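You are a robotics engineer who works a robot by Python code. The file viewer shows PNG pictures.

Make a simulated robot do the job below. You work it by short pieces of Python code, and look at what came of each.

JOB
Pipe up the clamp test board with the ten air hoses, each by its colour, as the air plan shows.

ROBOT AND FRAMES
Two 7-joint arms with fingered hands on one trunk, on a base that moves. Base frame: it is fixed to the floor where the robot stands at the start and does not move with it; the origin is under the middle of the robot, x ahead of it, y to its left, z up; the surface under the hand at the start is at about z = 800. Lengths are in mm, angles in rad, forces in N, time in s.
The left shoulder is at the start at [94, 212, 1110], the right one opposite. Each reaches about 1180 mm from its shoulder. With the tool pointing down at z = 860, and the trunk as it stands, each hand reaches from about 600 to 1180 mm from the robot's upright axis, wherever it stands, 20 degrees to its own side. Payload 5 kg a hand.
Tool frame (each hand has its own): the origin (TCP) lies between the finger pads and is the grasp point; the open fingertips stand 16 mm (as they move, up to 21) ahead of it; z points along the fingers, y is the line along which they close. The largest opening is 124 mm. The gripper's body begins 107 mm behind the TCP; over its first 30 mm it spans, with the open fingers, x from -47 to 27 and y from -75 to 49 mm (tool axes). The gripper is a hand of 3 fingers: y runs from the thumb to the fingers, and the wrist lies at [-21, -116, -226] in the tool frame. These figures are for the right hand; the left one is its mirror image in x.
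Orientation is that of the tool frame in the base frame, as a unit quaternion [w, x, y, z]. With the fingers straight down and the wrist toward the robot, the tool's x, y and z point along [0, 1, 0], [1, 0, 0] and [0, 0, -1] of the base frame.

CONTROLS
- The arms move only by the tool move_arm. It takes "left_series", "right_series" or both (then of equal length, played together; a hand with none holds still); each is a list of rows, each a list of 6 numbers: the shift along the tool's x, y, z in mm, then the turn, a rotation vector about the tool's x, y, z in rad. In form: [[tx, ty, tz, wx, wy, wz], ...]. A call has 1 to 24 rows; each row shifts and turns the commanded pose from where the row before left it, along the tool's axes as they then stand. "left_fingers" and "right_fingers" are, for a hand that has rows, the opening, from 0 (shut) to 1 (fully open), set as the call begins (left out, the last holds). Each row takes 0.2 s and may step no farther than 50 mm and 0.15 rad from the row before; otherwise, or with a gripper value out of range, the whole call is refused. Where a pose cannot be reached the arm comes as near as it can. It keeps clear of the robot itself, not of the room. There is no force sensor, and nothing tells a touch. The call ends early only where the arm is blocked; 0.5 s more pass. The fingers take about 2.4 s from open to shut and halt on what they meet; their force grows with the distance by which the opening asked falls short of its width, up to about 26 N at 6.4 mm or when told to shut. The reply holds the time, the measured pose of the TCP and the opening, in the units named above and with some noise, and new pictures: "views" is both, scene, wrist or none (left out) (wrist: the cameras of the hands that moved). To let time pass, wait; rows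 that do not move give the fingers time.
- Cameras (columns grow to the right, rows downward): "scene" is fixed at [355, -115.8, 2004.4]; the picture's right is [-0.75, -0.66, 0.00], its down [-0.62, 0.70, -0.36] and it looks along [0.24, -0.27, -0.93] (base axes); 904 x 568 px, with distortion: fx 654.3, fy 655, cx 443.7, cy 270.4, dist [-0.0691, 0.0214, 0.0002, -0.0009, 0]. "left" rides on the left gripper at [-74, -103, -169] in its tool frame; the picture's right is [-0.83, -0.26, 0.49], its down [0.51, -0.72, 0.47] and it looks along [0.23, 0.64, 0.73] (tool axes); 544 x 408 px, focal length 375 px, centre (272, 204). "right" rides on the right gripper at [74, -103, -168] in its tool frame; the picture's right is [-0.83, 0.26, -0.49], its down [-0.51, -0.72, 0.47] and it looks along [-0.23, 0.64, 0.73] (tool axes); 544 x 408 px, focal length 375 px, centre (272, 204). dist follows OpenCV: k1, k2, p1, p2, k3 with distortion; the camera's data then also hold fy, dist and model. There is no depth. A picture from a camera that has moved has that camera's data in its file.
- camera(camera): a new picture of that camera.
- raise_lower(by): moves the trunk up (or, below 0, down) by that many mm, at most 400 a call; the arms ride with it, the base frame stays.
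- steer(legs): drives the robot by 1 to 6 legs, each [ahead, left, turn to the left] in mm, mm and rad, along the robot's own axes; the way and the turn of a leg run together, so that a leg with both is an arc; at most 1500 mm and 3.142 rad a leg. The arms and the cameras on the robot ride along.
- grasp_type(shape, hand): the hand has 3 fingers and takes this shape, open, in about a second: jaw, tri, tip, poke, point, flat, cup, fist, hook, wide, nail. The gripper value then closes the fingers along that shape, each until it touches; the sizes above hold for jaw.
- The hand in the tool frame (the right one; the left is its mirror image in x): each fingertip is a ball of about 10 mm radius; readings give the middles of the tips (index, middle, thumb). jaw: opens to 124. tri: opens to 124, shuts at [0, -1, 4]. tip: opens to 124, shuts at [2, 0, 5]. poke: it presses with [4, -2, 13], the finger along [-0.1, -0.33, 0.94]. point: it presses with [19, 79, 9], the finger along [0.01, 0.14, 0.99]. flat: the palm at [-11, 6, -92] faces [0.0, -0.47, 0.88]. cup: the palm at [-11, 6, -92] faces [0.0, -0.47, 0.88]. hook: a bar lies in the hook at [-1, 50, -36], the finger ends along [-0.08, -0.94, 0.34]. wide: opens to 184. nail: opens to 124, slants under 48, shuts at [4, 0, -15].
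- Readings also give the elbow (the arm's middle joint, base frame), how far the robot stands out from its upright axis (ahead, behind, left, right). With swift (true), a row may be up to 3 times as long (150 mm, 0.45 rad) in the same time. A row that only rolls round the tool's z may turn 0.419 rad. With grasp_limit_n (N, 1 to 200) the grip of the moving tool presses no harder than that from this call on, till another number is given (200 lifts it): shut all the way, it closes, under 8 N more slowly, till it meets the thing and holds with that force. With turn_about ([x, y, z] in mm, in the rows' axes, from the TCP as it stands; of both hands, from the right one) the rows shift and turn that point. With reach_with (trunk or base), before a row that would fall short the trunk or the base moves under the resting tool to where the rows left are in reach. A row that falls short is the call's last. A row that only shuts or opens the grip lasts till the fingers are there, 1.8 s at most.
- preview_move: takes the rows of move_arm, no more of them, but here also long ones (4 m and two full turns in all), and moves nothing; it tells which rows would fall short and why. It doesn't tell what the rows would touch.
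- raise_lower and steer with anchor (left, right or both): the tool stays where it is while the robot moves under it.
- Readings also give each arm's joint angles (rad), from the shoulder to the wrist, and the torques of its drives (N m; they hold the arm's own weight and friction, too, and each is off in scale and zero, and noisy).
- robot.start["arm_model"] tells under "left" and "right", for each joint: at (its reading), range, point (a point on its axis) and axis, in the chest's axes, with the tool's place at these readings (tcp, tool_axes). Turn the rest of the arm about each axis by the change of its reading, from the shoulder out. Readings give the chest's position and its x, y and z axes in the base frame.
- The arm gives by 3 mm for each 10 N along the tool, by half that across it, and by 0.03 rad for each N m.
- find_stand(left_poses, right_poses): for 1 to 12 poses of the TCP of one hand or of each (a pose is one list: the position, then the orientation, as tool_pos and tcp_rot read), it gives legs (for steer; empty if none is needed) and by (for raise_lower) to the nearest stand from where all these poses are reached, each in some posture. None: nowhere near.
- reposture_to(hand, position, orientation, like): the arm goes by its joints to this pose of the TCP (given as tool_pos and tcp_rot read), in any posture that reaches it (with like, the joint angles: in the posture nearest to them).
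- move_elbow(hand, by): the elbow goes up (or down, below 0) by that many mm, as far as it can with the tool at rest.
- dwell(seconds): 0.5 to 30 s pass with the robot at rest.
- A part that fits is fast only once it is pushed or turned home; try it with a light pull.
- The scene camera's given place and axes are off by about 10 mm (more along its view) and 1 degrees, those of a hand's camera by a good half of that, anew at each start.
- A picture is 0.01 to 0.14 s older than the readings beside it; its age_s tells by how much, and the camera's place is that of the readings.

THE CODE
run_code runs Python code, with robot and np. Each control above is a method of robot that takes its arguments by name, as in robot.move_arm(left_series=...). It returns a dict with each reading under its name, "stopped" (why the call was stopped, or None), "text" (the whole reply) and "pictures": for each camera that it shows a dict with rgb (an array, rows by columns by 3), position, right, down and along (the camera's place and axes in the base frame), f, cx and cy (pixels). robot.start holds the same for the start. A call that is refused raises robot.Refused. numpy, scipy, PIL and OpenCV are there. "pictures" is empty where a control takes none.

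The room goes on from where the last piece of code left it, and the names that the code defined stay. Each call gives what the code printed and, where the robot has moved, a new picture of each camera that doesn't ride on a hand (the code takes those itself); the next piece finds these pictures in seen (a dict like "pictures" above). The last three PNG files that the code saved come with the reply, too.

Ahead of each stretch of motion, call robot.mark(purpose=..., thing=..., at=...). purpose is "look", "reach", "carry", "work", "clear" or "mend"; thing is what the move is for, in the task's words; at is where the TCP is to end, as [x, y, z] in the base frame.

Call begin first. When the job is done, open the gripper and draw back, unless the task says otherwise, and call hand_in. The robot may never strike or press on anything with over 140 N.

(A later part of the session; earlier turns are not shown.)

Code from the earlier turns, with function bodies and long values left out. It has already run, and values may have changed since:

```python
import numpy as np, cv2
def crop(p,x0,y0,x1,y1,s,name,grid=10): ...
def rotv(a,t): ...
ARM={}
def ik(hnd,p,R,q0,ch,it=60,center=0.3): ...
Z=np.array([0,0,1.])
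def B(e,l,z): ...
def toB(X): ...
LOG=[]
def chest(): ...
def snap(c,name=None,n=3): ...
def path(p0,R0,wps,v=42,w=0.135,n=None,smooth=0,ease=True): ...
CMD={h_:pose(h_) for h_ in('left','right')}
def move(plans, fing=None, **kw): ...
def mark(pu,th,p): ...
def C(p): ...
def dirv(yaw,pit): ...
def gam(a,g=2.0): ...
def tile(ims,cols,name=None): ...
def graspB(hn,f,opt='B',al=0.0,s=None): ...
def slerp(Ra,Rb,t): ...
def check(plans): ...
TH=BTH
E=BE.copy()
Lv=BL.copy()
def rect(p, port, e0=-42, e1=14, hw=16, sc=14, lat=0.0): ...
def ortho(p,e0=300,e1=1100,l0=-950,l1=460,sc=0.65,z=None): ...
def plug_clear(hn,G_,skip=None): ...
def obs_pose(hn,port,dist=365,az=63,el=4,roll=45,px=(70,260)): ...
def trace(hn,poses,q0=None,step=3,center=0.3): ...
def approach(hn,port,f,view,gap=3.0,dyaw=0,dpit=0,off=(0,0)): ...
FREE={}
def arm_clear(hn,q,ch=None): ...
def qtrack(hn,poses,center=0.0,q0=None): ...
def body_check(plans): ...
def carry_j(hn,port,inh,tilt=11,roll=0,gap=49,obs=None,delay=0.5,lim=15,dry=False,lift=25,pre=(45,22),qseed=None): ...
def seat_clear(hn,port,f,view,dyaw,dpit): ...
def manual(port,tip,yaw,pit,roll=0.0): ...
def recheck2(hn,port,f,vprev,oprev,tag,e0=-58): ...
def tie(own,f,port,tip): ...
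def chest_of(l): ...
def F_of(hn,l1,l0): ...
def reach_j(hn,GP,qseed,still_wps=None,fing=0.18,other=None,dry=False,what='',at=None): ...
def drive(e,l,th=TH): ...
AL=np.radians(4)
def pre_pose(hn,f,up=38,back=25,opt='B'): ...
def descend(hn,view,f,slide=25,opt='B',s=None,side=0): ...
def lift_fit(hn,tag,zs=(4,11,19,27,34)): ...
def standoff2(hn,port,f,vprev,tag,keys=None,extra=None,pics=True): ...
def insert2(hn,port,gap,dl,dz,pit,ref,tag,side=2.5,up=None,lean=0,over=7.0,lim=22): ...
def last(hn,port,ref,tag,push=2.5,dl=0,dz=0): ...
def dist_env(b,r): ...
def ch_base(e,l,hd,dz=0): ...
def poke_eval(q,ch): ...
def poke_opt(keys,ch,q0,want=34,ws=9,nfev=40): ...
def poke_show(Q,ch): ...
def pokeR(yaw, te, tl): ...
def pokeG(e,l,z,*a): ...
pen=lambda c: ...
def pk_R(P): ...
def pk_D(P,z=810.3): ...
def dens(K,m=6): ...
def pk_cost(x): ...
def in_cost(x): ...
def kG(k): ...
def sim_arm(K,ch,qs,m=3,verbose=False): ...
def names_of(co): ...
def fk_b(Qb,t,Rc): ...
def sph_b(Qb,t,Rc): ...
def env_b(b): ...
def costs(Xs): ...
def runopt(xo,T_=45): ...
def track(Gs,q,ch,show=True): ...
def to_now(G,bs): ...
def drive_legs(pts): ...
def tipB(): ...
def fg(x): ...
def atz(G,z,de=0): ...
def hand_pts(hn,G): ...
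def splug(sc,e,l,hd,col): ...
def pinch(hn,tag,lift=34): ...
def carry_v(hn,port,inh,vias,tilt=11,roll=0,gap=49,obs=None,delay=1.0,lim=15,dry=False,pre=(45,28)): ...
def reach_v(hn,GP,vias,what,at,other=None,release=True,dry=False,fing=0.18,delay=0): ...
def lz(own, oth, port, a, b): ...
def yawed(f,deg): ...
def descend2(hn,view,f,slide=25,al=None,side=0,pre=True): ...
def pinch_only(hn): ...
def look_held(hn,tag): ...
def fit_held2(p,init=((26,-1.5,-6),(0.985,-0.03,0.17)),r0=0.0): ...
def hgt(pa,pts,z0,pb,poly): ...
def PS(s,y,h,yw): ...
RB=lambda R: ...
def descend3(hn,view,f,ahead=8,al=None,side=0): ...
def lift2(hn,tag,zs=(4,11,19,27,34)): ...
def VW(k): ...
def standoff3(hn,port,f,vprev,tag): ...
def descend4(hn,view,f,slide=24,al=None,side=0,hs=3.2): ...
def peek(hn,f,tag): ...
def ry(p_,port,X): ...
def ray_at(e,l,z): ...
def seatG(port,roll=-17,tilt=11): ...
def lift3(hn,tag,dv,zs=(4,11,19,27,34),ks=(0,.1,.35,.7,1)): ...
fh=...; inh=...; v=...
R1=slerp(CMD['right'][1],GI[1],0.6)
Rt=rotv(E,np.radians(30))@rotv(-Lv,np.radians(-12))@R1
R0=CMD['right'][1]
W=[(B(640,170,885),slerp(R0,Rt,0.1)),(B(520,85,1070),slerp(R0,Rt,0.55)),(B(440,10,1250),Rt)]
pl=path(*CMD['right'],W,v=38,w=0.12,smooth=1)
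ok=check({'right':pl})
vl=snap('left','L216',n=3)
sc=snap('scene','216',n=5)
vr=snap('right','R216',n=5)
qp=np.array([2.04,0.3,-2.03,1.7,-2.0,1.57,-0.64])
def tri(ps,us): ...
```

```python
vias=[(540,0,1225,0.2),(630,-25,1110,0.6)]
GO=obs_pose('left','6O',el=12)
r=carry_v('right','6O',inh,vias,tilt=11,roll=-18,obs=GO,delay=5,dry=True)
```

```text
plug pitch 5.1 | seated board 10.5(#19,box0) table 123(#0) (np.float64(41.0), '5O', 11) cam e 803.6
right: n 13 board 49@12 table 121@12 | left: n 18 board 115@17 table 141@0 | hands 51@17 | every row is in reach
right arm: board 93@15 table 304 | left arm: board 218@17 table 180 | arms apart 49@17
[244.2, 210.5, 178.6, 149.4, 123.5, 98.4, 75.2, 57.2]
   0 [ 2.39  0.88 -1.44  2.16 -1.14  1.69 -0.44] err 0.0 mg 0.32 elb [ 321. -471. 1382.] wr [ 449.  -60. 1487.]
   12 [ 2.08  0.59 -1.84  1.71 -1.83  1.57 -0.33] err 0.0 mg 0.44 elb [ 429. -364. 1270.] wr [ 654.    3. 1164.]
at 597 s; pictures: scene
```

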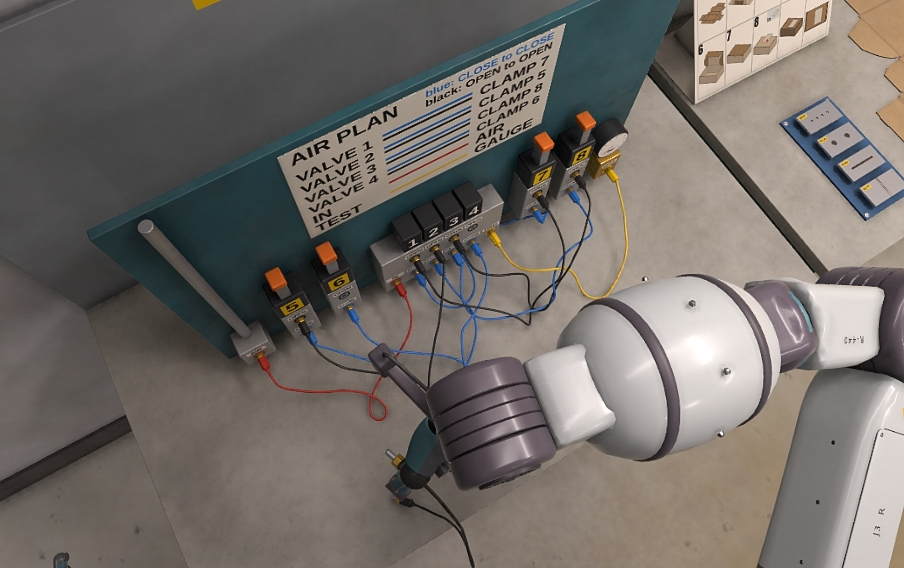

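```python
r=carry_v('right','6O',inh,vias,tilt=10,roll=-18,obs=GO,delay=4,dry=False)
own,oth,f2=standoff3('right','6O',fh,v,'217')
```

```text
plug pitch 4.1 | seated board 6.9(#19,box0) table 123(#0) (np.float64(41.2), '5O', 11) cam e 807.0
right: n 13 board 47@12 table 122@12 | left: n 17 board 115@16 table 141@0 | hands 52@16 | every row is in reach
right arm: board 90@16 table 306 | left arm: board 218@16 table 180 | arms apart 52@16
[244.4, 210.8, 178.8, 149.6, 123.7, 98.4, 75.1, 57.4]
   0 [ 2.39  0.88 -1.44  2.16 -1.14  1.69 -0.44] err 0.0 mg 0.32 elb [ 321. -471. 1382.] wr [ 449.  -60. 1487.]
   12 [ 2.08  0.59 -1.84  1.7  -1.82  1.58 -0.35] err 0.0 mg 0.43 elb [ 430. -363. 1270.] wr [ 658.    3. 1166.]
right t 600.9 B [714.8 -41.6 923.1] open 4.5 tips [5.7, 10.9, -14.4] [2.6, -14.9, -16.9] q [2.094, 0.588, -1.845, 1.7, -1.806, 1.583, -0.346] elb [ 432. -362. 1270.]
   err [-0.6 -1.2  1.2] [-5.  2.  2.]
left t 600.9 B [ 664.8   72.3 1057. ] open 0.0 tips [-5.1, 0.7, 4.0] [-8.2, -3.9, -49.7] q [1.597, 0.918, -1.349, 1.923, -0.559, 0.454, -0.003] elb [ 309.  654. 1126.]
   err [ 0.3  0.  -0.8] [-5. -2. -3.]
R217 6O [ 0.5 -0.5] 0.32
R217 ['6O'] dv [ 0.1  0.2 -0.   0.3 -0.2  0.1] res 0.01
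L217 6O [ 0.3 -1.5] 0.44
L217 ['6O'] dv [ 0.3  0.1  0.5 -1.5 -0.4  0.9] res 0.04
fit c [740.4 -43.1 933.3] yaw/pitch/roll [ 0.2  2.1 13.8]  sd [0.1 0.1 0.1 0.3 0.4 0.8] rms 1.19
  tip rel. port [-36.   -1.3  -1.7] r0 14.0
  tool: c [26.8 -2.2 -5.7] d [ 0.99 -0.04  0.13] | index [-13.6   1.8 -22.6] thumb [ 10.5  11.7 -25.1]
at 601 s; pictures: scene, i300.png, i301.png, i302.png
```

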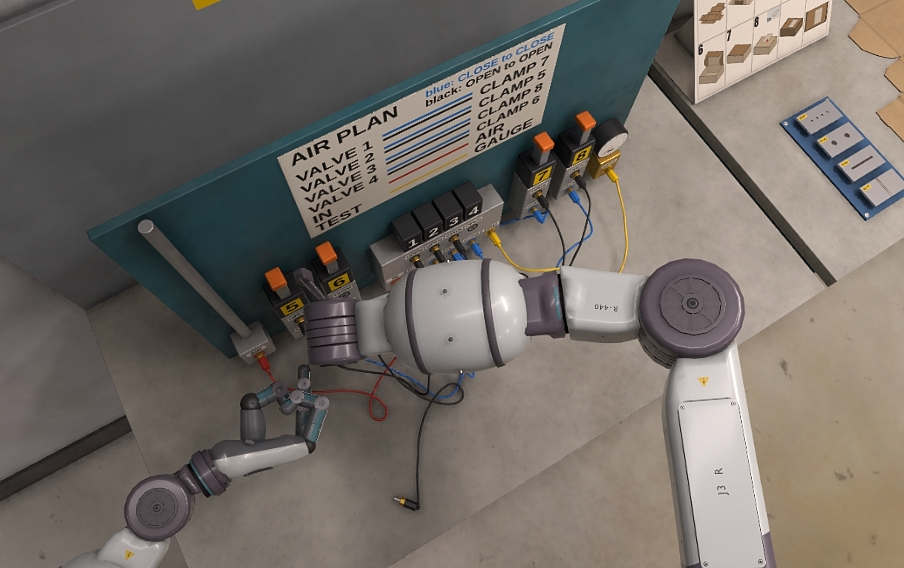

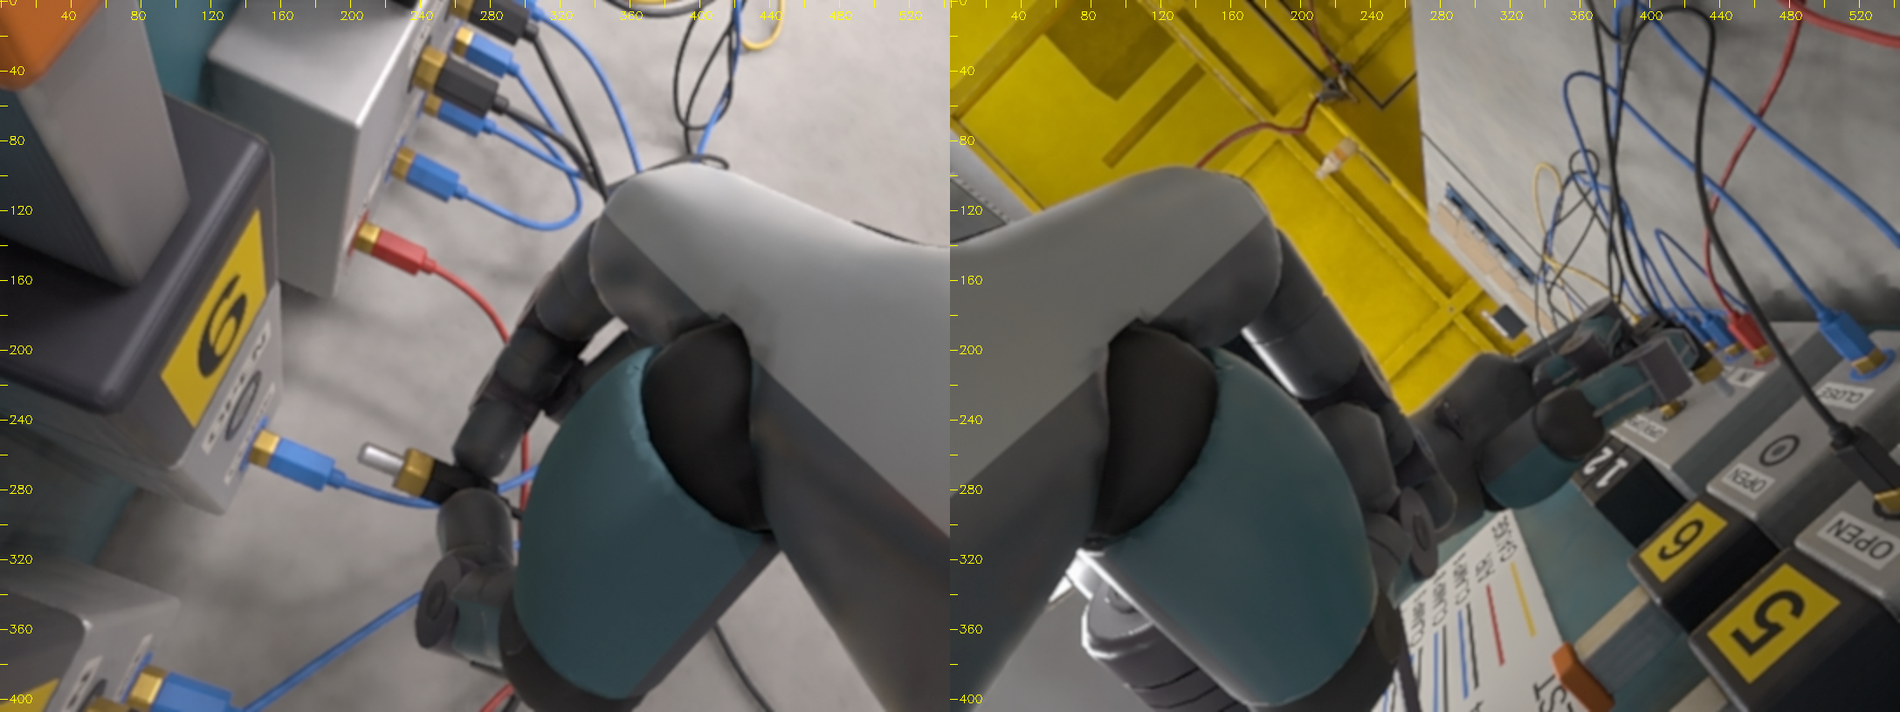

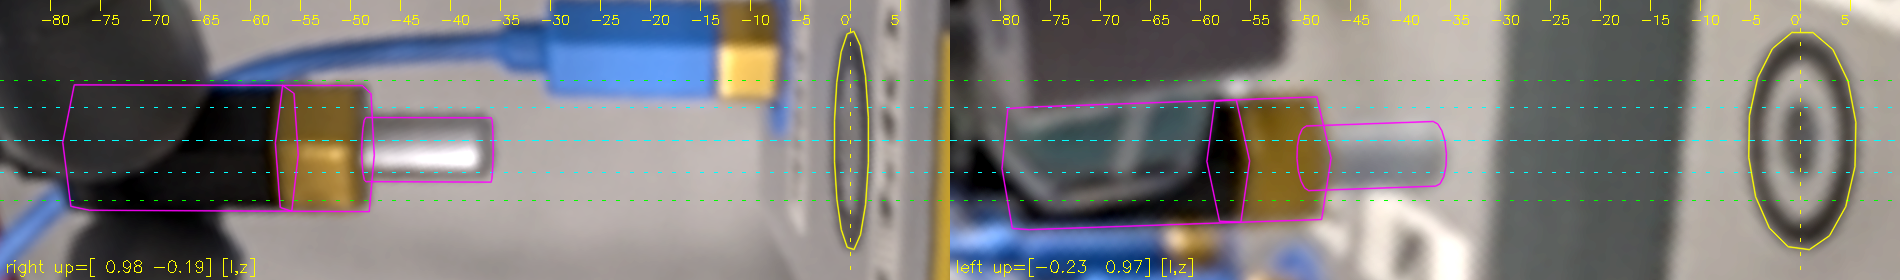

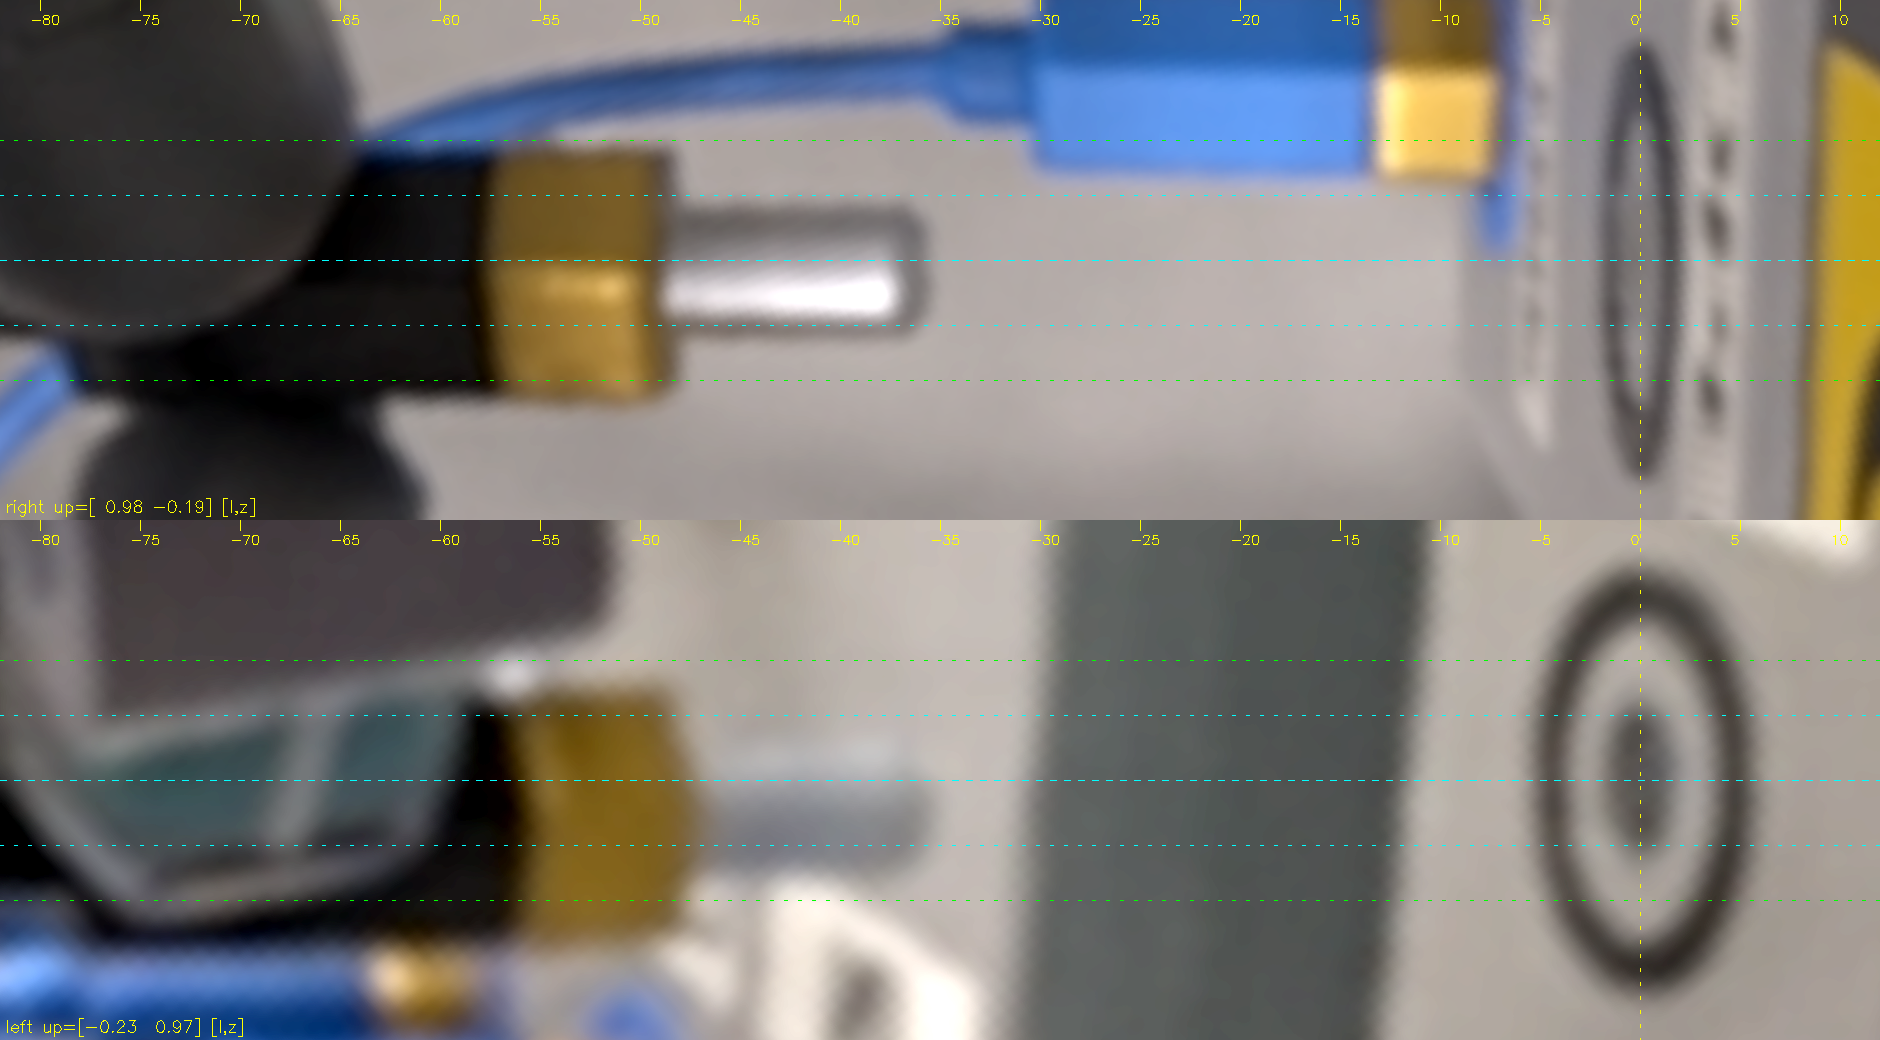

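```python
l_,z_=lz(own,oth,'6O',-0.6,-1.3)
f2=manual('6O',(-36.0,l_,z_),0.2,2.1,f2[2])
seat_clear('right','6O',f2,own,-2.1,0.9)
approach('right','6O',f2,own,gap=6,dyaw=-2.1,dpit=0.9,off=(0,-0.3))
own2,oth2,fb=recheck2('right','6O',f2,own,oth,'218');oth2['mate']=own2
```

```text
l,z [-0.91 -1.55]
seated: board 9.4(#19,box0) table 124(#0) (np.float64(40.8), '5O', 11) cam e 804.4
right t 602.1 B [746.2 -37.3 923.9] open 4.0 tips [5.7, 10.9, -14.4] [1.7, -14.8, -16.2] q [2.087, 0.546, -1.834, 1.606, -1.808, 1.58, -0.363] elb [ 442. -346. 1267.]
   err [0.5 0.8 1.4] [-8.  8.  5.]
  by readings [-3.6  2.6 -0.2]
  watcher shift [-0.98  0.11] 1455 hand de,dz [ 2.2  -0.72] corr 0.71
  ring edge-on e,y,contrast [4.   1.7  0.32]
at 602 s; pictures: scene, i303.png
```

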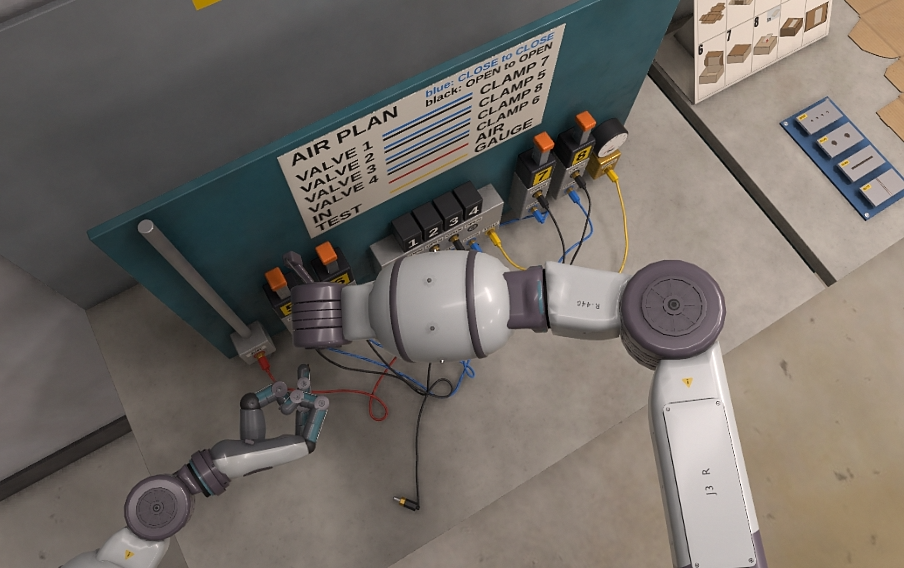

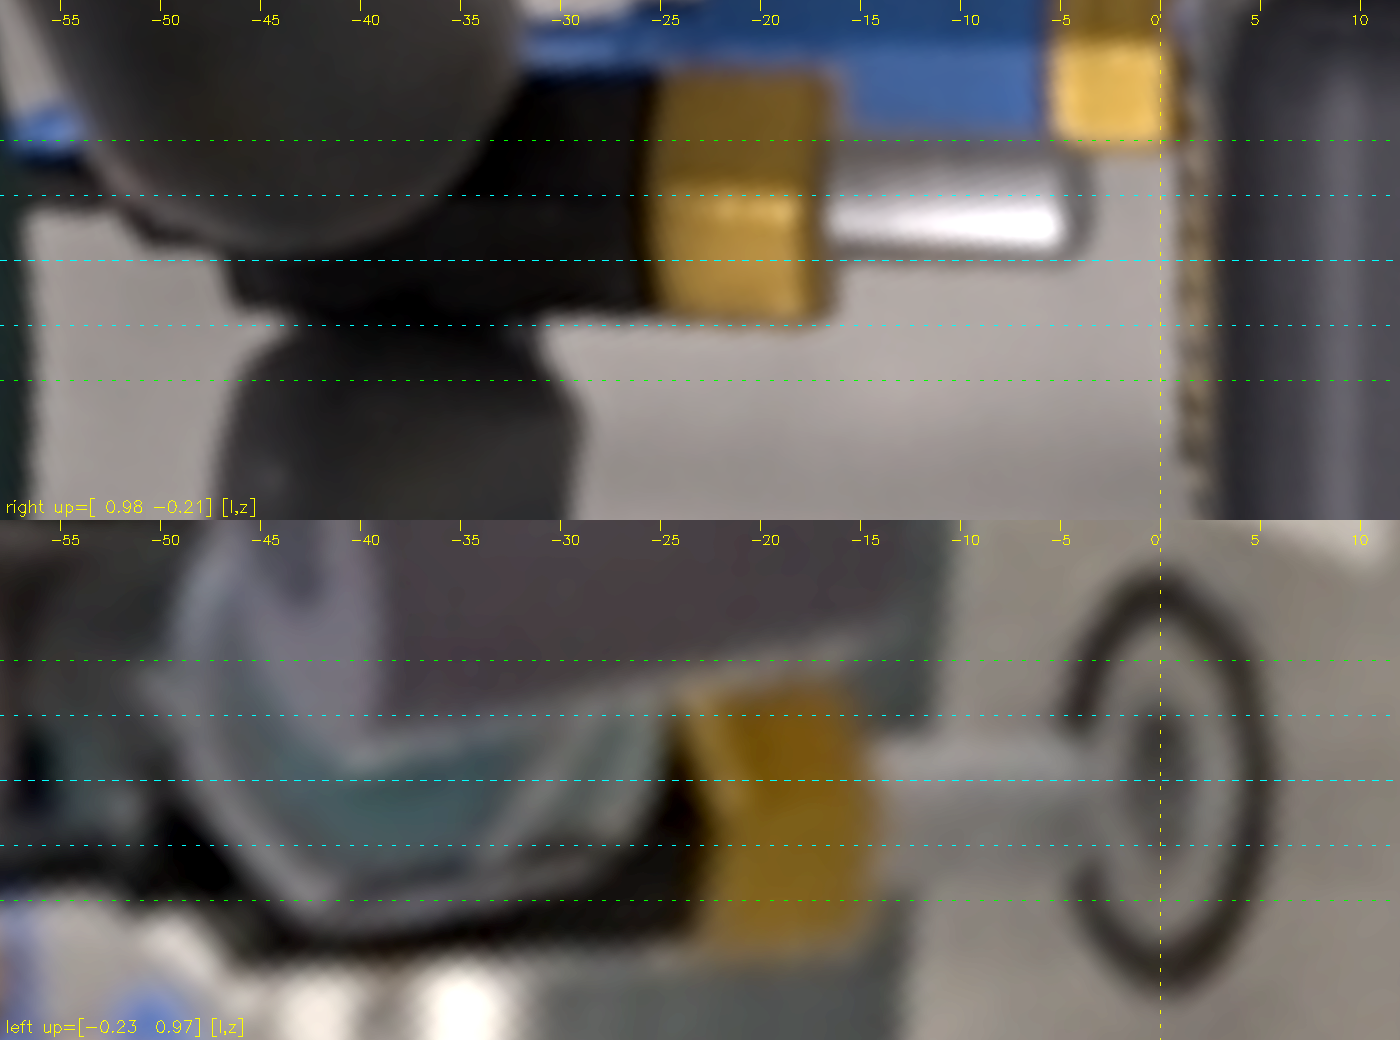

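```python
own3=snap('right','R219',n=7);own3['dv']=own['dv'].copy()
tile([rect(own,'6C',-45,12,12,20),rect(own2,'6C',-45,12,12,20),rect(own3,'6C',-45,12,12,20)],1)
tile([rect(own3,'6O',-45,12,14,24)],1)
for p in (own,own2,own3): print(toB(p['tp']).round(2),toB(C(p)['position']).round(1))
```

```text
[714.81 -41.62 923.1 ] [ 758.1   -4.  1129.3]
[746.21 -37.27 923.9 ] [ 789.1   -0.3 1130.6]
[746.21 -37.27 923.9 ] [ 789.1   -0.3 1130.6]
at 602 s; pictures: i304.png, i305.png
```

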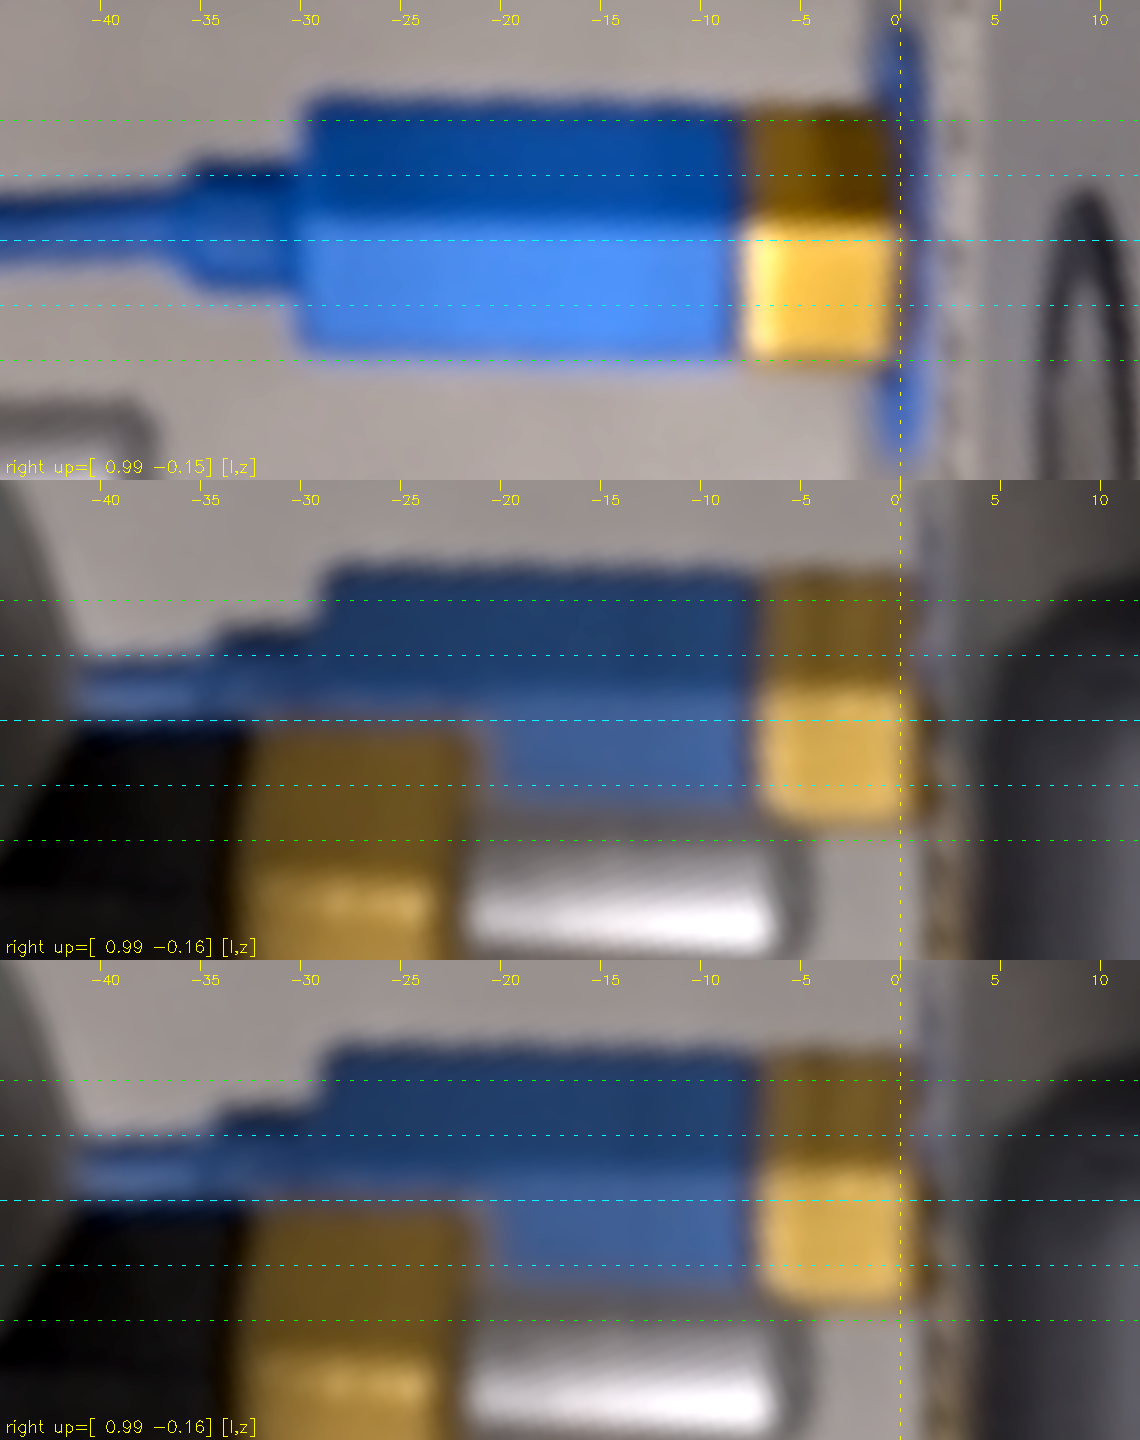

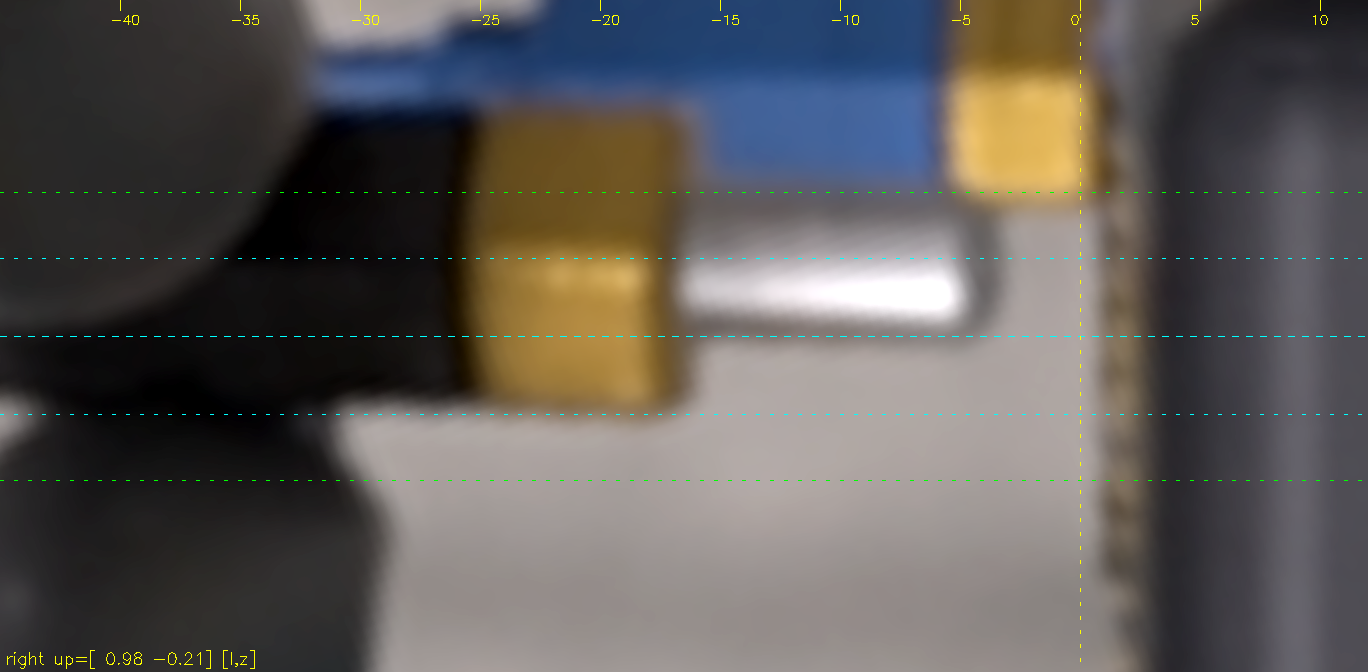

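```python
p,R=CMD['right'];d=E*1.5-Lv*2.0+Z*0.5
move({'right':[(p+d*0.7,R),(p+d,R)]});FREE['right']=LOG[-1]
own3,oth3,fb=recheck2('right','6O',f2,own,oth,'220');oth3['mate']=own3
tile([rect(own,'6C',-45,12,12,20),rect(own3,'6C',-45,12,12,20)],1)
```

```text
right t 602.8 B [747.7 -40.9 922.3] open 4.0 tips [5.7, 10.9, -14.4] [1.7, -14.8, -16.2] q [2.086, 0.55, -1.836, 1.607, -1.81, 1.578, -0.365] elb [ 440. -349. 1266.]
   err [ 0.5 -0.8 -0.7] [-8.  6.  7.]
  by readings [-2.9 -0.3 -0.8]
  watcher shift [-0.76  0.17] 1551 hand de,dz [ 2.33 -0.42] corr 0.72
  ring edge-on e,y,contrast [3.6  3.5  0.28]
at 603 s; pictures: scene, i306.png, i307.png
```

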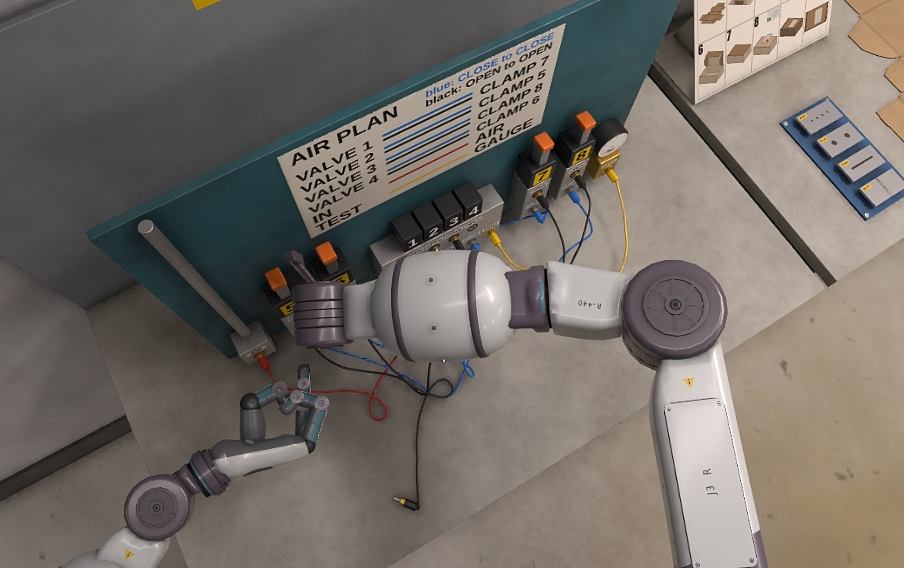

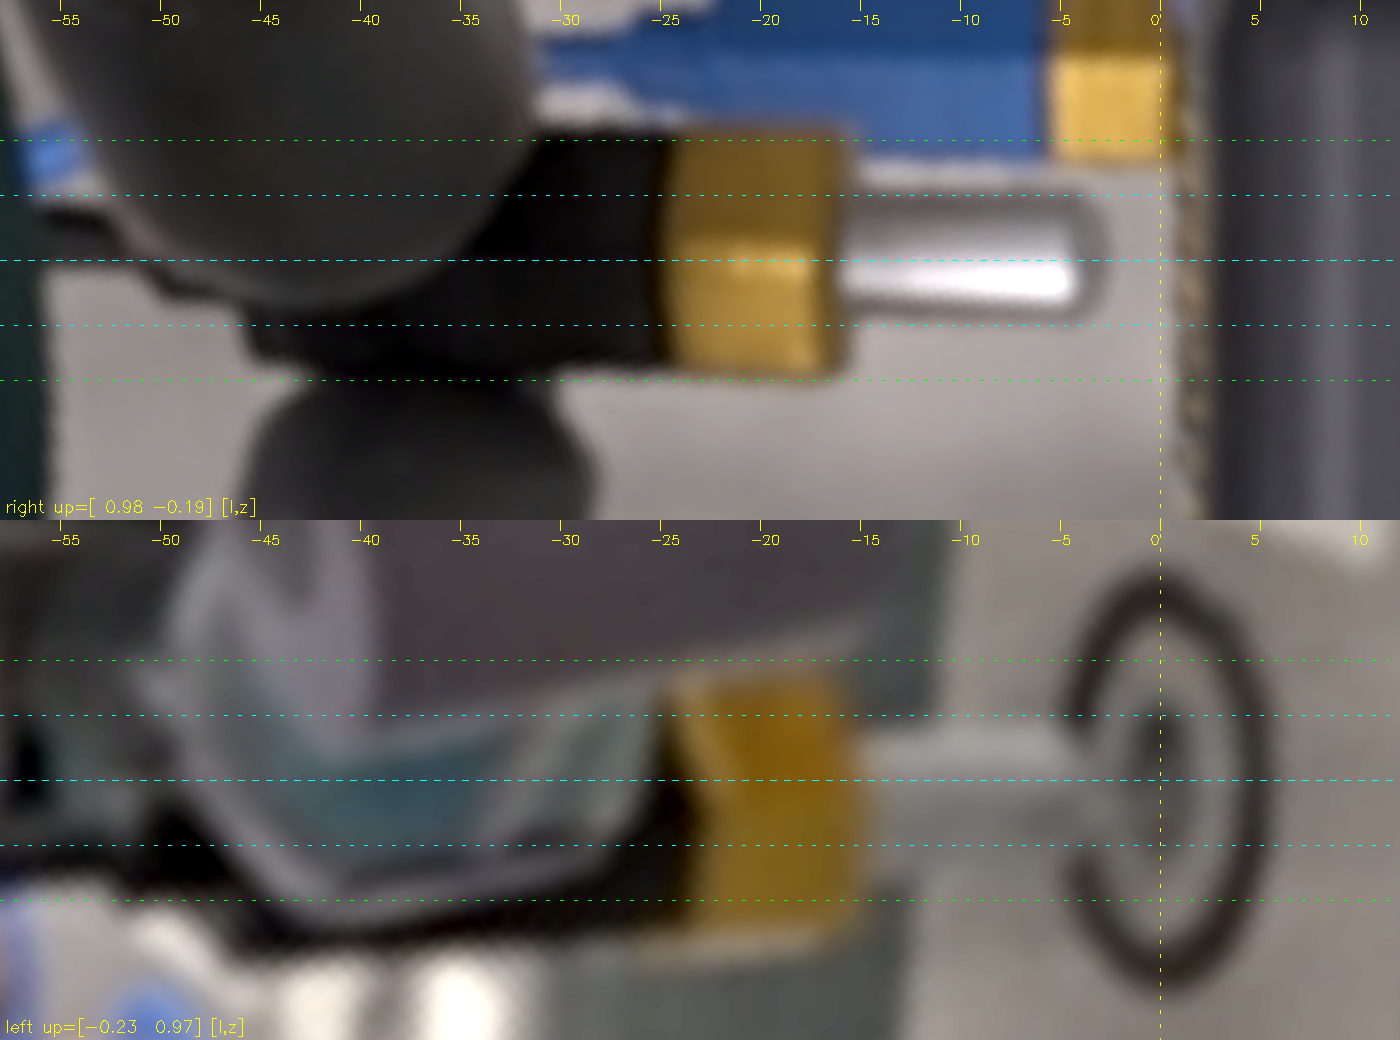

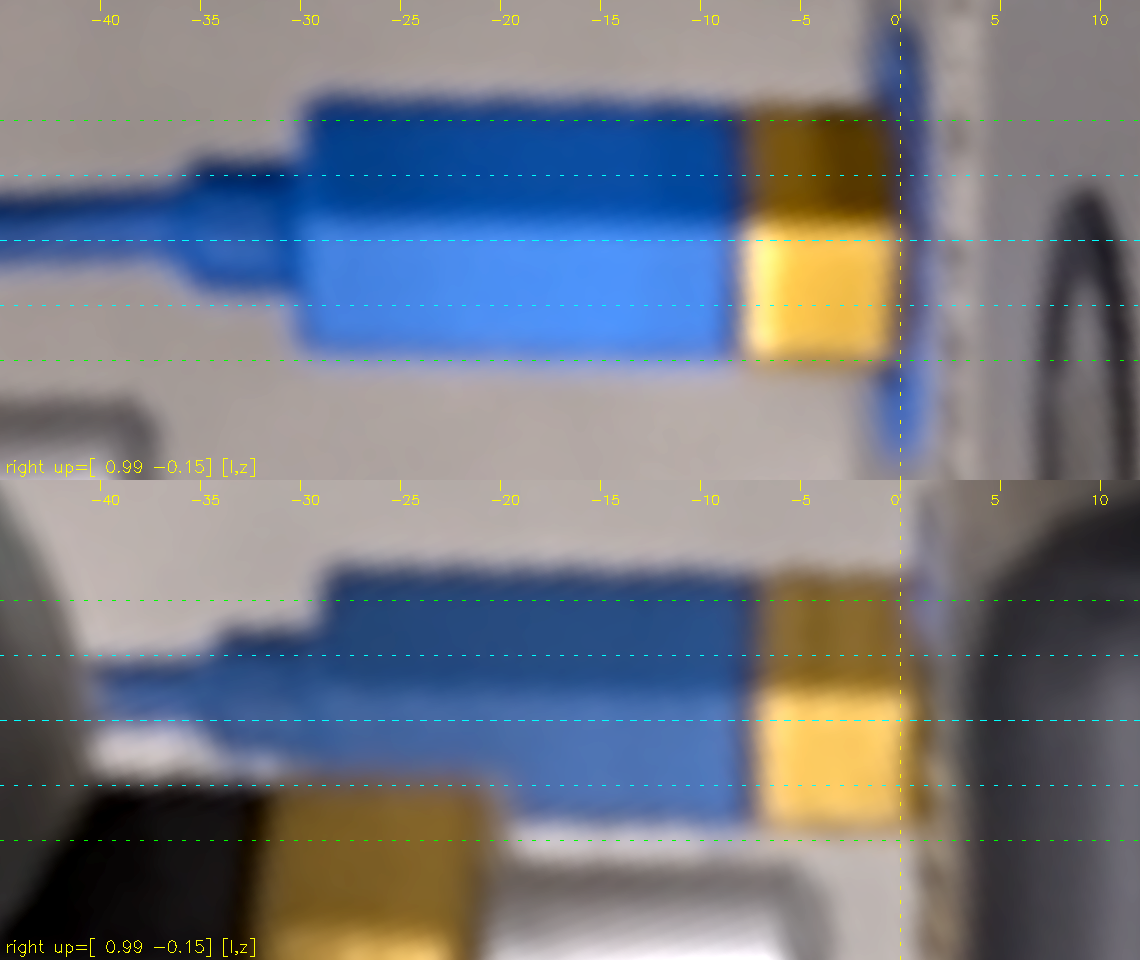

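```python
insert2('right','6O',3.3,0.5,0.6,3.0,oth3,'221',side=2.2,over=9)
```

```text
right t 603.9 B [755.  -40.2 925.3] open 4.2 tips [5.7, 10.9, -14.4] [2.1, -13.9, -16.3] q [2.101, 0.538, -1.848, 1.581, -1.796, 1.569, -0.379] elb [ 440. -342. 1268.]
   err [-0.9 -1.4  1.4] [-7.  6.  5.]
hand pushes with [1.4 2.6 2.2] res [-0.3  0.8  0.7 -0.3  0.9 -0.3  0.9] | full [1.7 4.  1.7] [-0.56 -0.1   0.01]
right t 605.5 B [766.8 -37.8 924.2] open 2.3 tips [10.9, 12.0, -13.3] [-0.9, -13.2, -17.1] q [2.094, 0.522, -1.841, 1.534, -1.789, 1.566, -0.401] elb [ 449. -335. 1271.]
   err [-6.4 -0.4 -0.7] [ 0.  6. -5.]
hand pushes with [16.1  7.5  6.5] res [-0.4 -0.3  0.5 -0.7  1.   0.   1.6] | full [13.3  5.9  6.7] [ 0.22 -0.8   0.4 ]
  camera e 808.9
at 605 s; pictures: scene, i308.png
```

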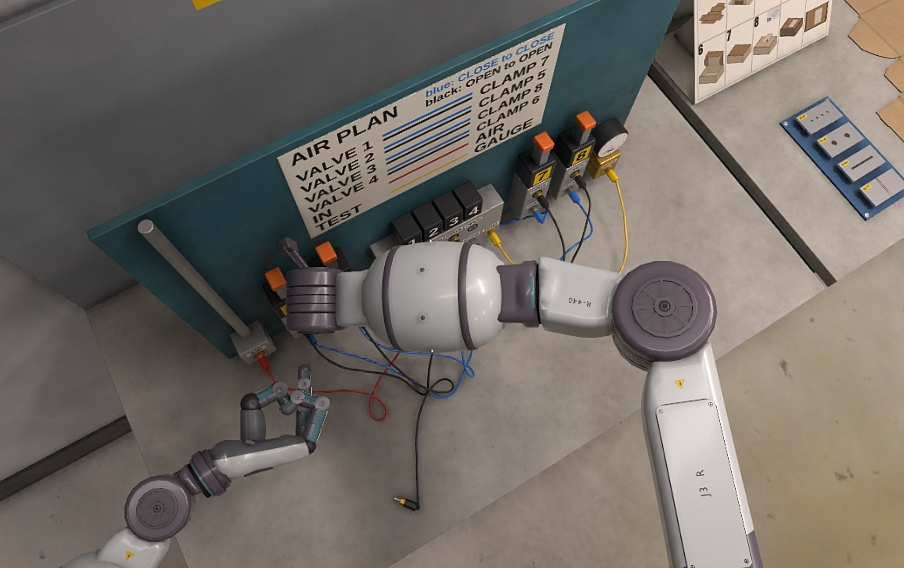

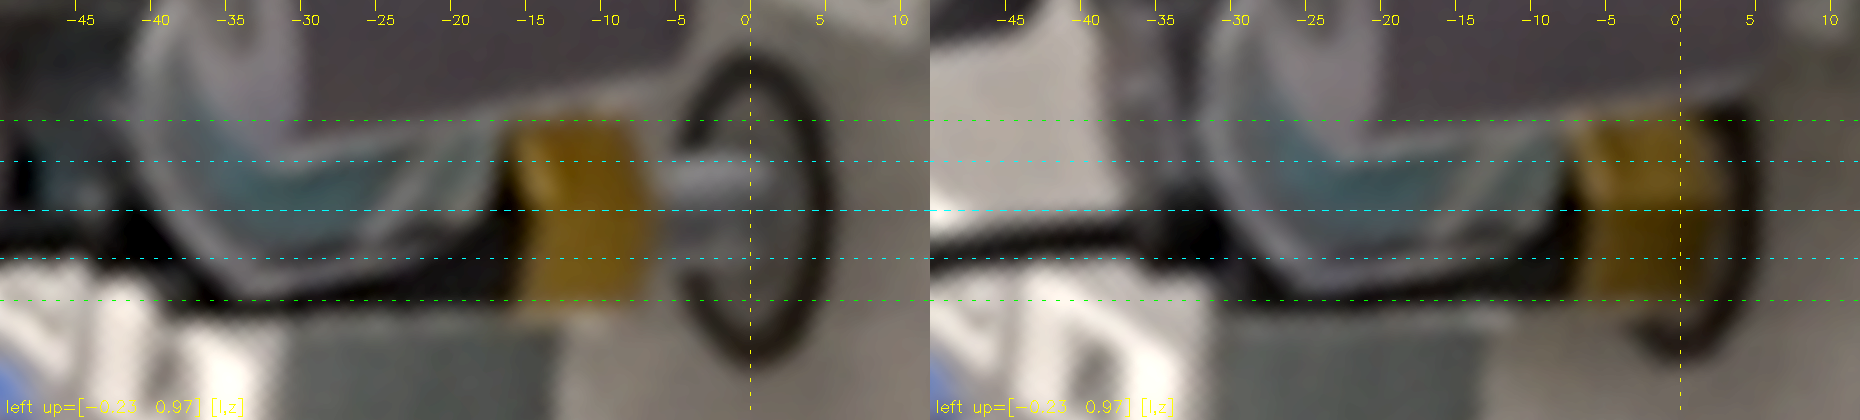

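```python
last('right','6O',oth3,'222',push=2.4,dl=-1.2,dz=-0.8)
```

```text
right t 606.0 B [766.9 -37.9 924.3] open 2.5 tips [10.0, 12.6, -12.8] [-0.9, -13.2, -17.1] q [2.093, 0.52, -1.841, 1.529, -1.789, 1.564, -0.405] elb [ 450. -334. 1270.]
   err [-8.6  0.7  0.2] [ 0.  6. -5.]
hand pushes with [21.1  5.8  5.3] res [-0.1 -0.   0.4 -1.2  1.  -0.1  0.8] | full [17.2  4.8  5.4] [ 0.08 -1.09  0.36]
right t 606.7 B [766.  -40.1 924.3] open 2.5 tips [10.6, 11.5, -12.7] [0.5, -13.2, -17.6] q [2.096, 0.529, -1.84, 1.55, -1.794, 1.566, -0.394] elb [ 447. -336. 1269.]
   err [ 3.7 -1.5  0.2] [ 2.  6. -1.]
hand pushes with [-8.2  3.4  3.9] res [-0.2  0.4  0.4 -0.5  0.6 -0.1  0.6] | full [-9.1  3.8  3.7] [-0.24 -0.33  0.09]
at 607 s; pictures: scene, i309.png
```

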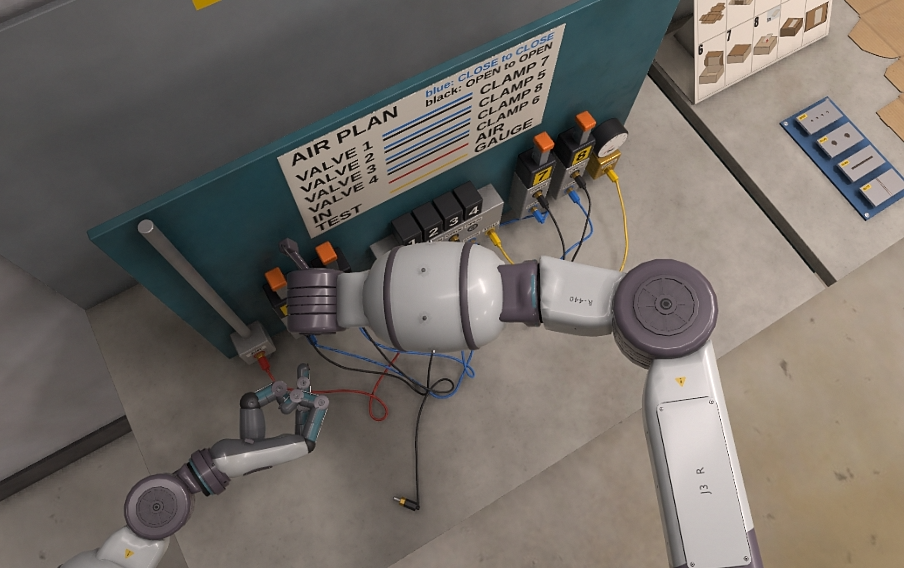

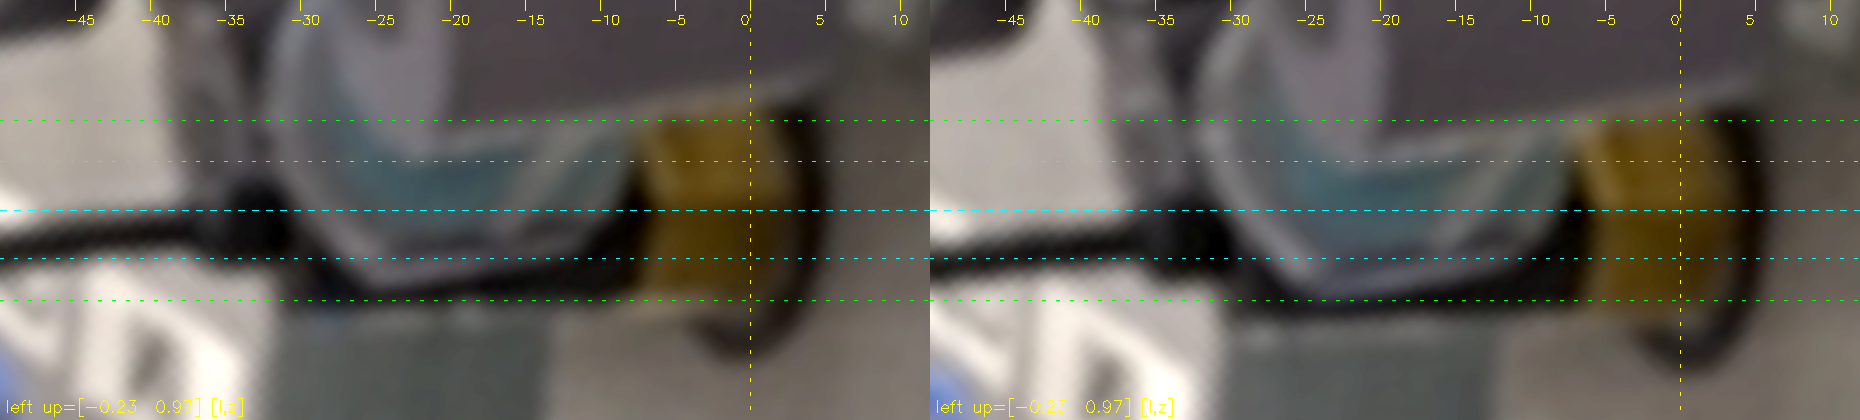

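```python
sc=snap('scene','223',n=5)
f=splug(sc,457,43,40,'black')
tile([gam(ortho(sc,360,720,-200,160,sc=2.6),1.4),gam(crop(sc,375,470,445,530,12,None,5),1.5)],2)
GP=pre_pose('right',f,up=42,back=2);print(toB(GP[0]))
ok=reach_v('right',GP,[(600,-60,955,0.15),(500,-20,900,0.6)],'last plug of the black hose',f[0],release=True,dry=True)
```

```text
fit c [452.7  40.2 806.4] yaw/pitch/roll [38.4 -0.   0.2]  sd [0.2 0.2 0.1 0.6 0.3 1.9] rms 0.98
[431.55  22.77 834.96]
right: n 15 board 9@0 table 40@14 | hands 43@11 | every row is in reach
right arm: board 57@1 table 201 | arms apart 43@11
   0 [ 2.1   0.53 -1.84  1.56 -1.8   1.56 -0.38] err 0.0 mg 0.44 elb [ 447. -340. 1268.] wr [ 705.    7. 1167.]
   14 [ 2.05  0.41 -2.12  2.34 -2.16  1.8  -0.2 ] err 0.0 mg 0.17 elb [ 468. -291. 1238.] wr [ 331.   90. 1058.]
at 607 s; pictures: scene, i310.png
```

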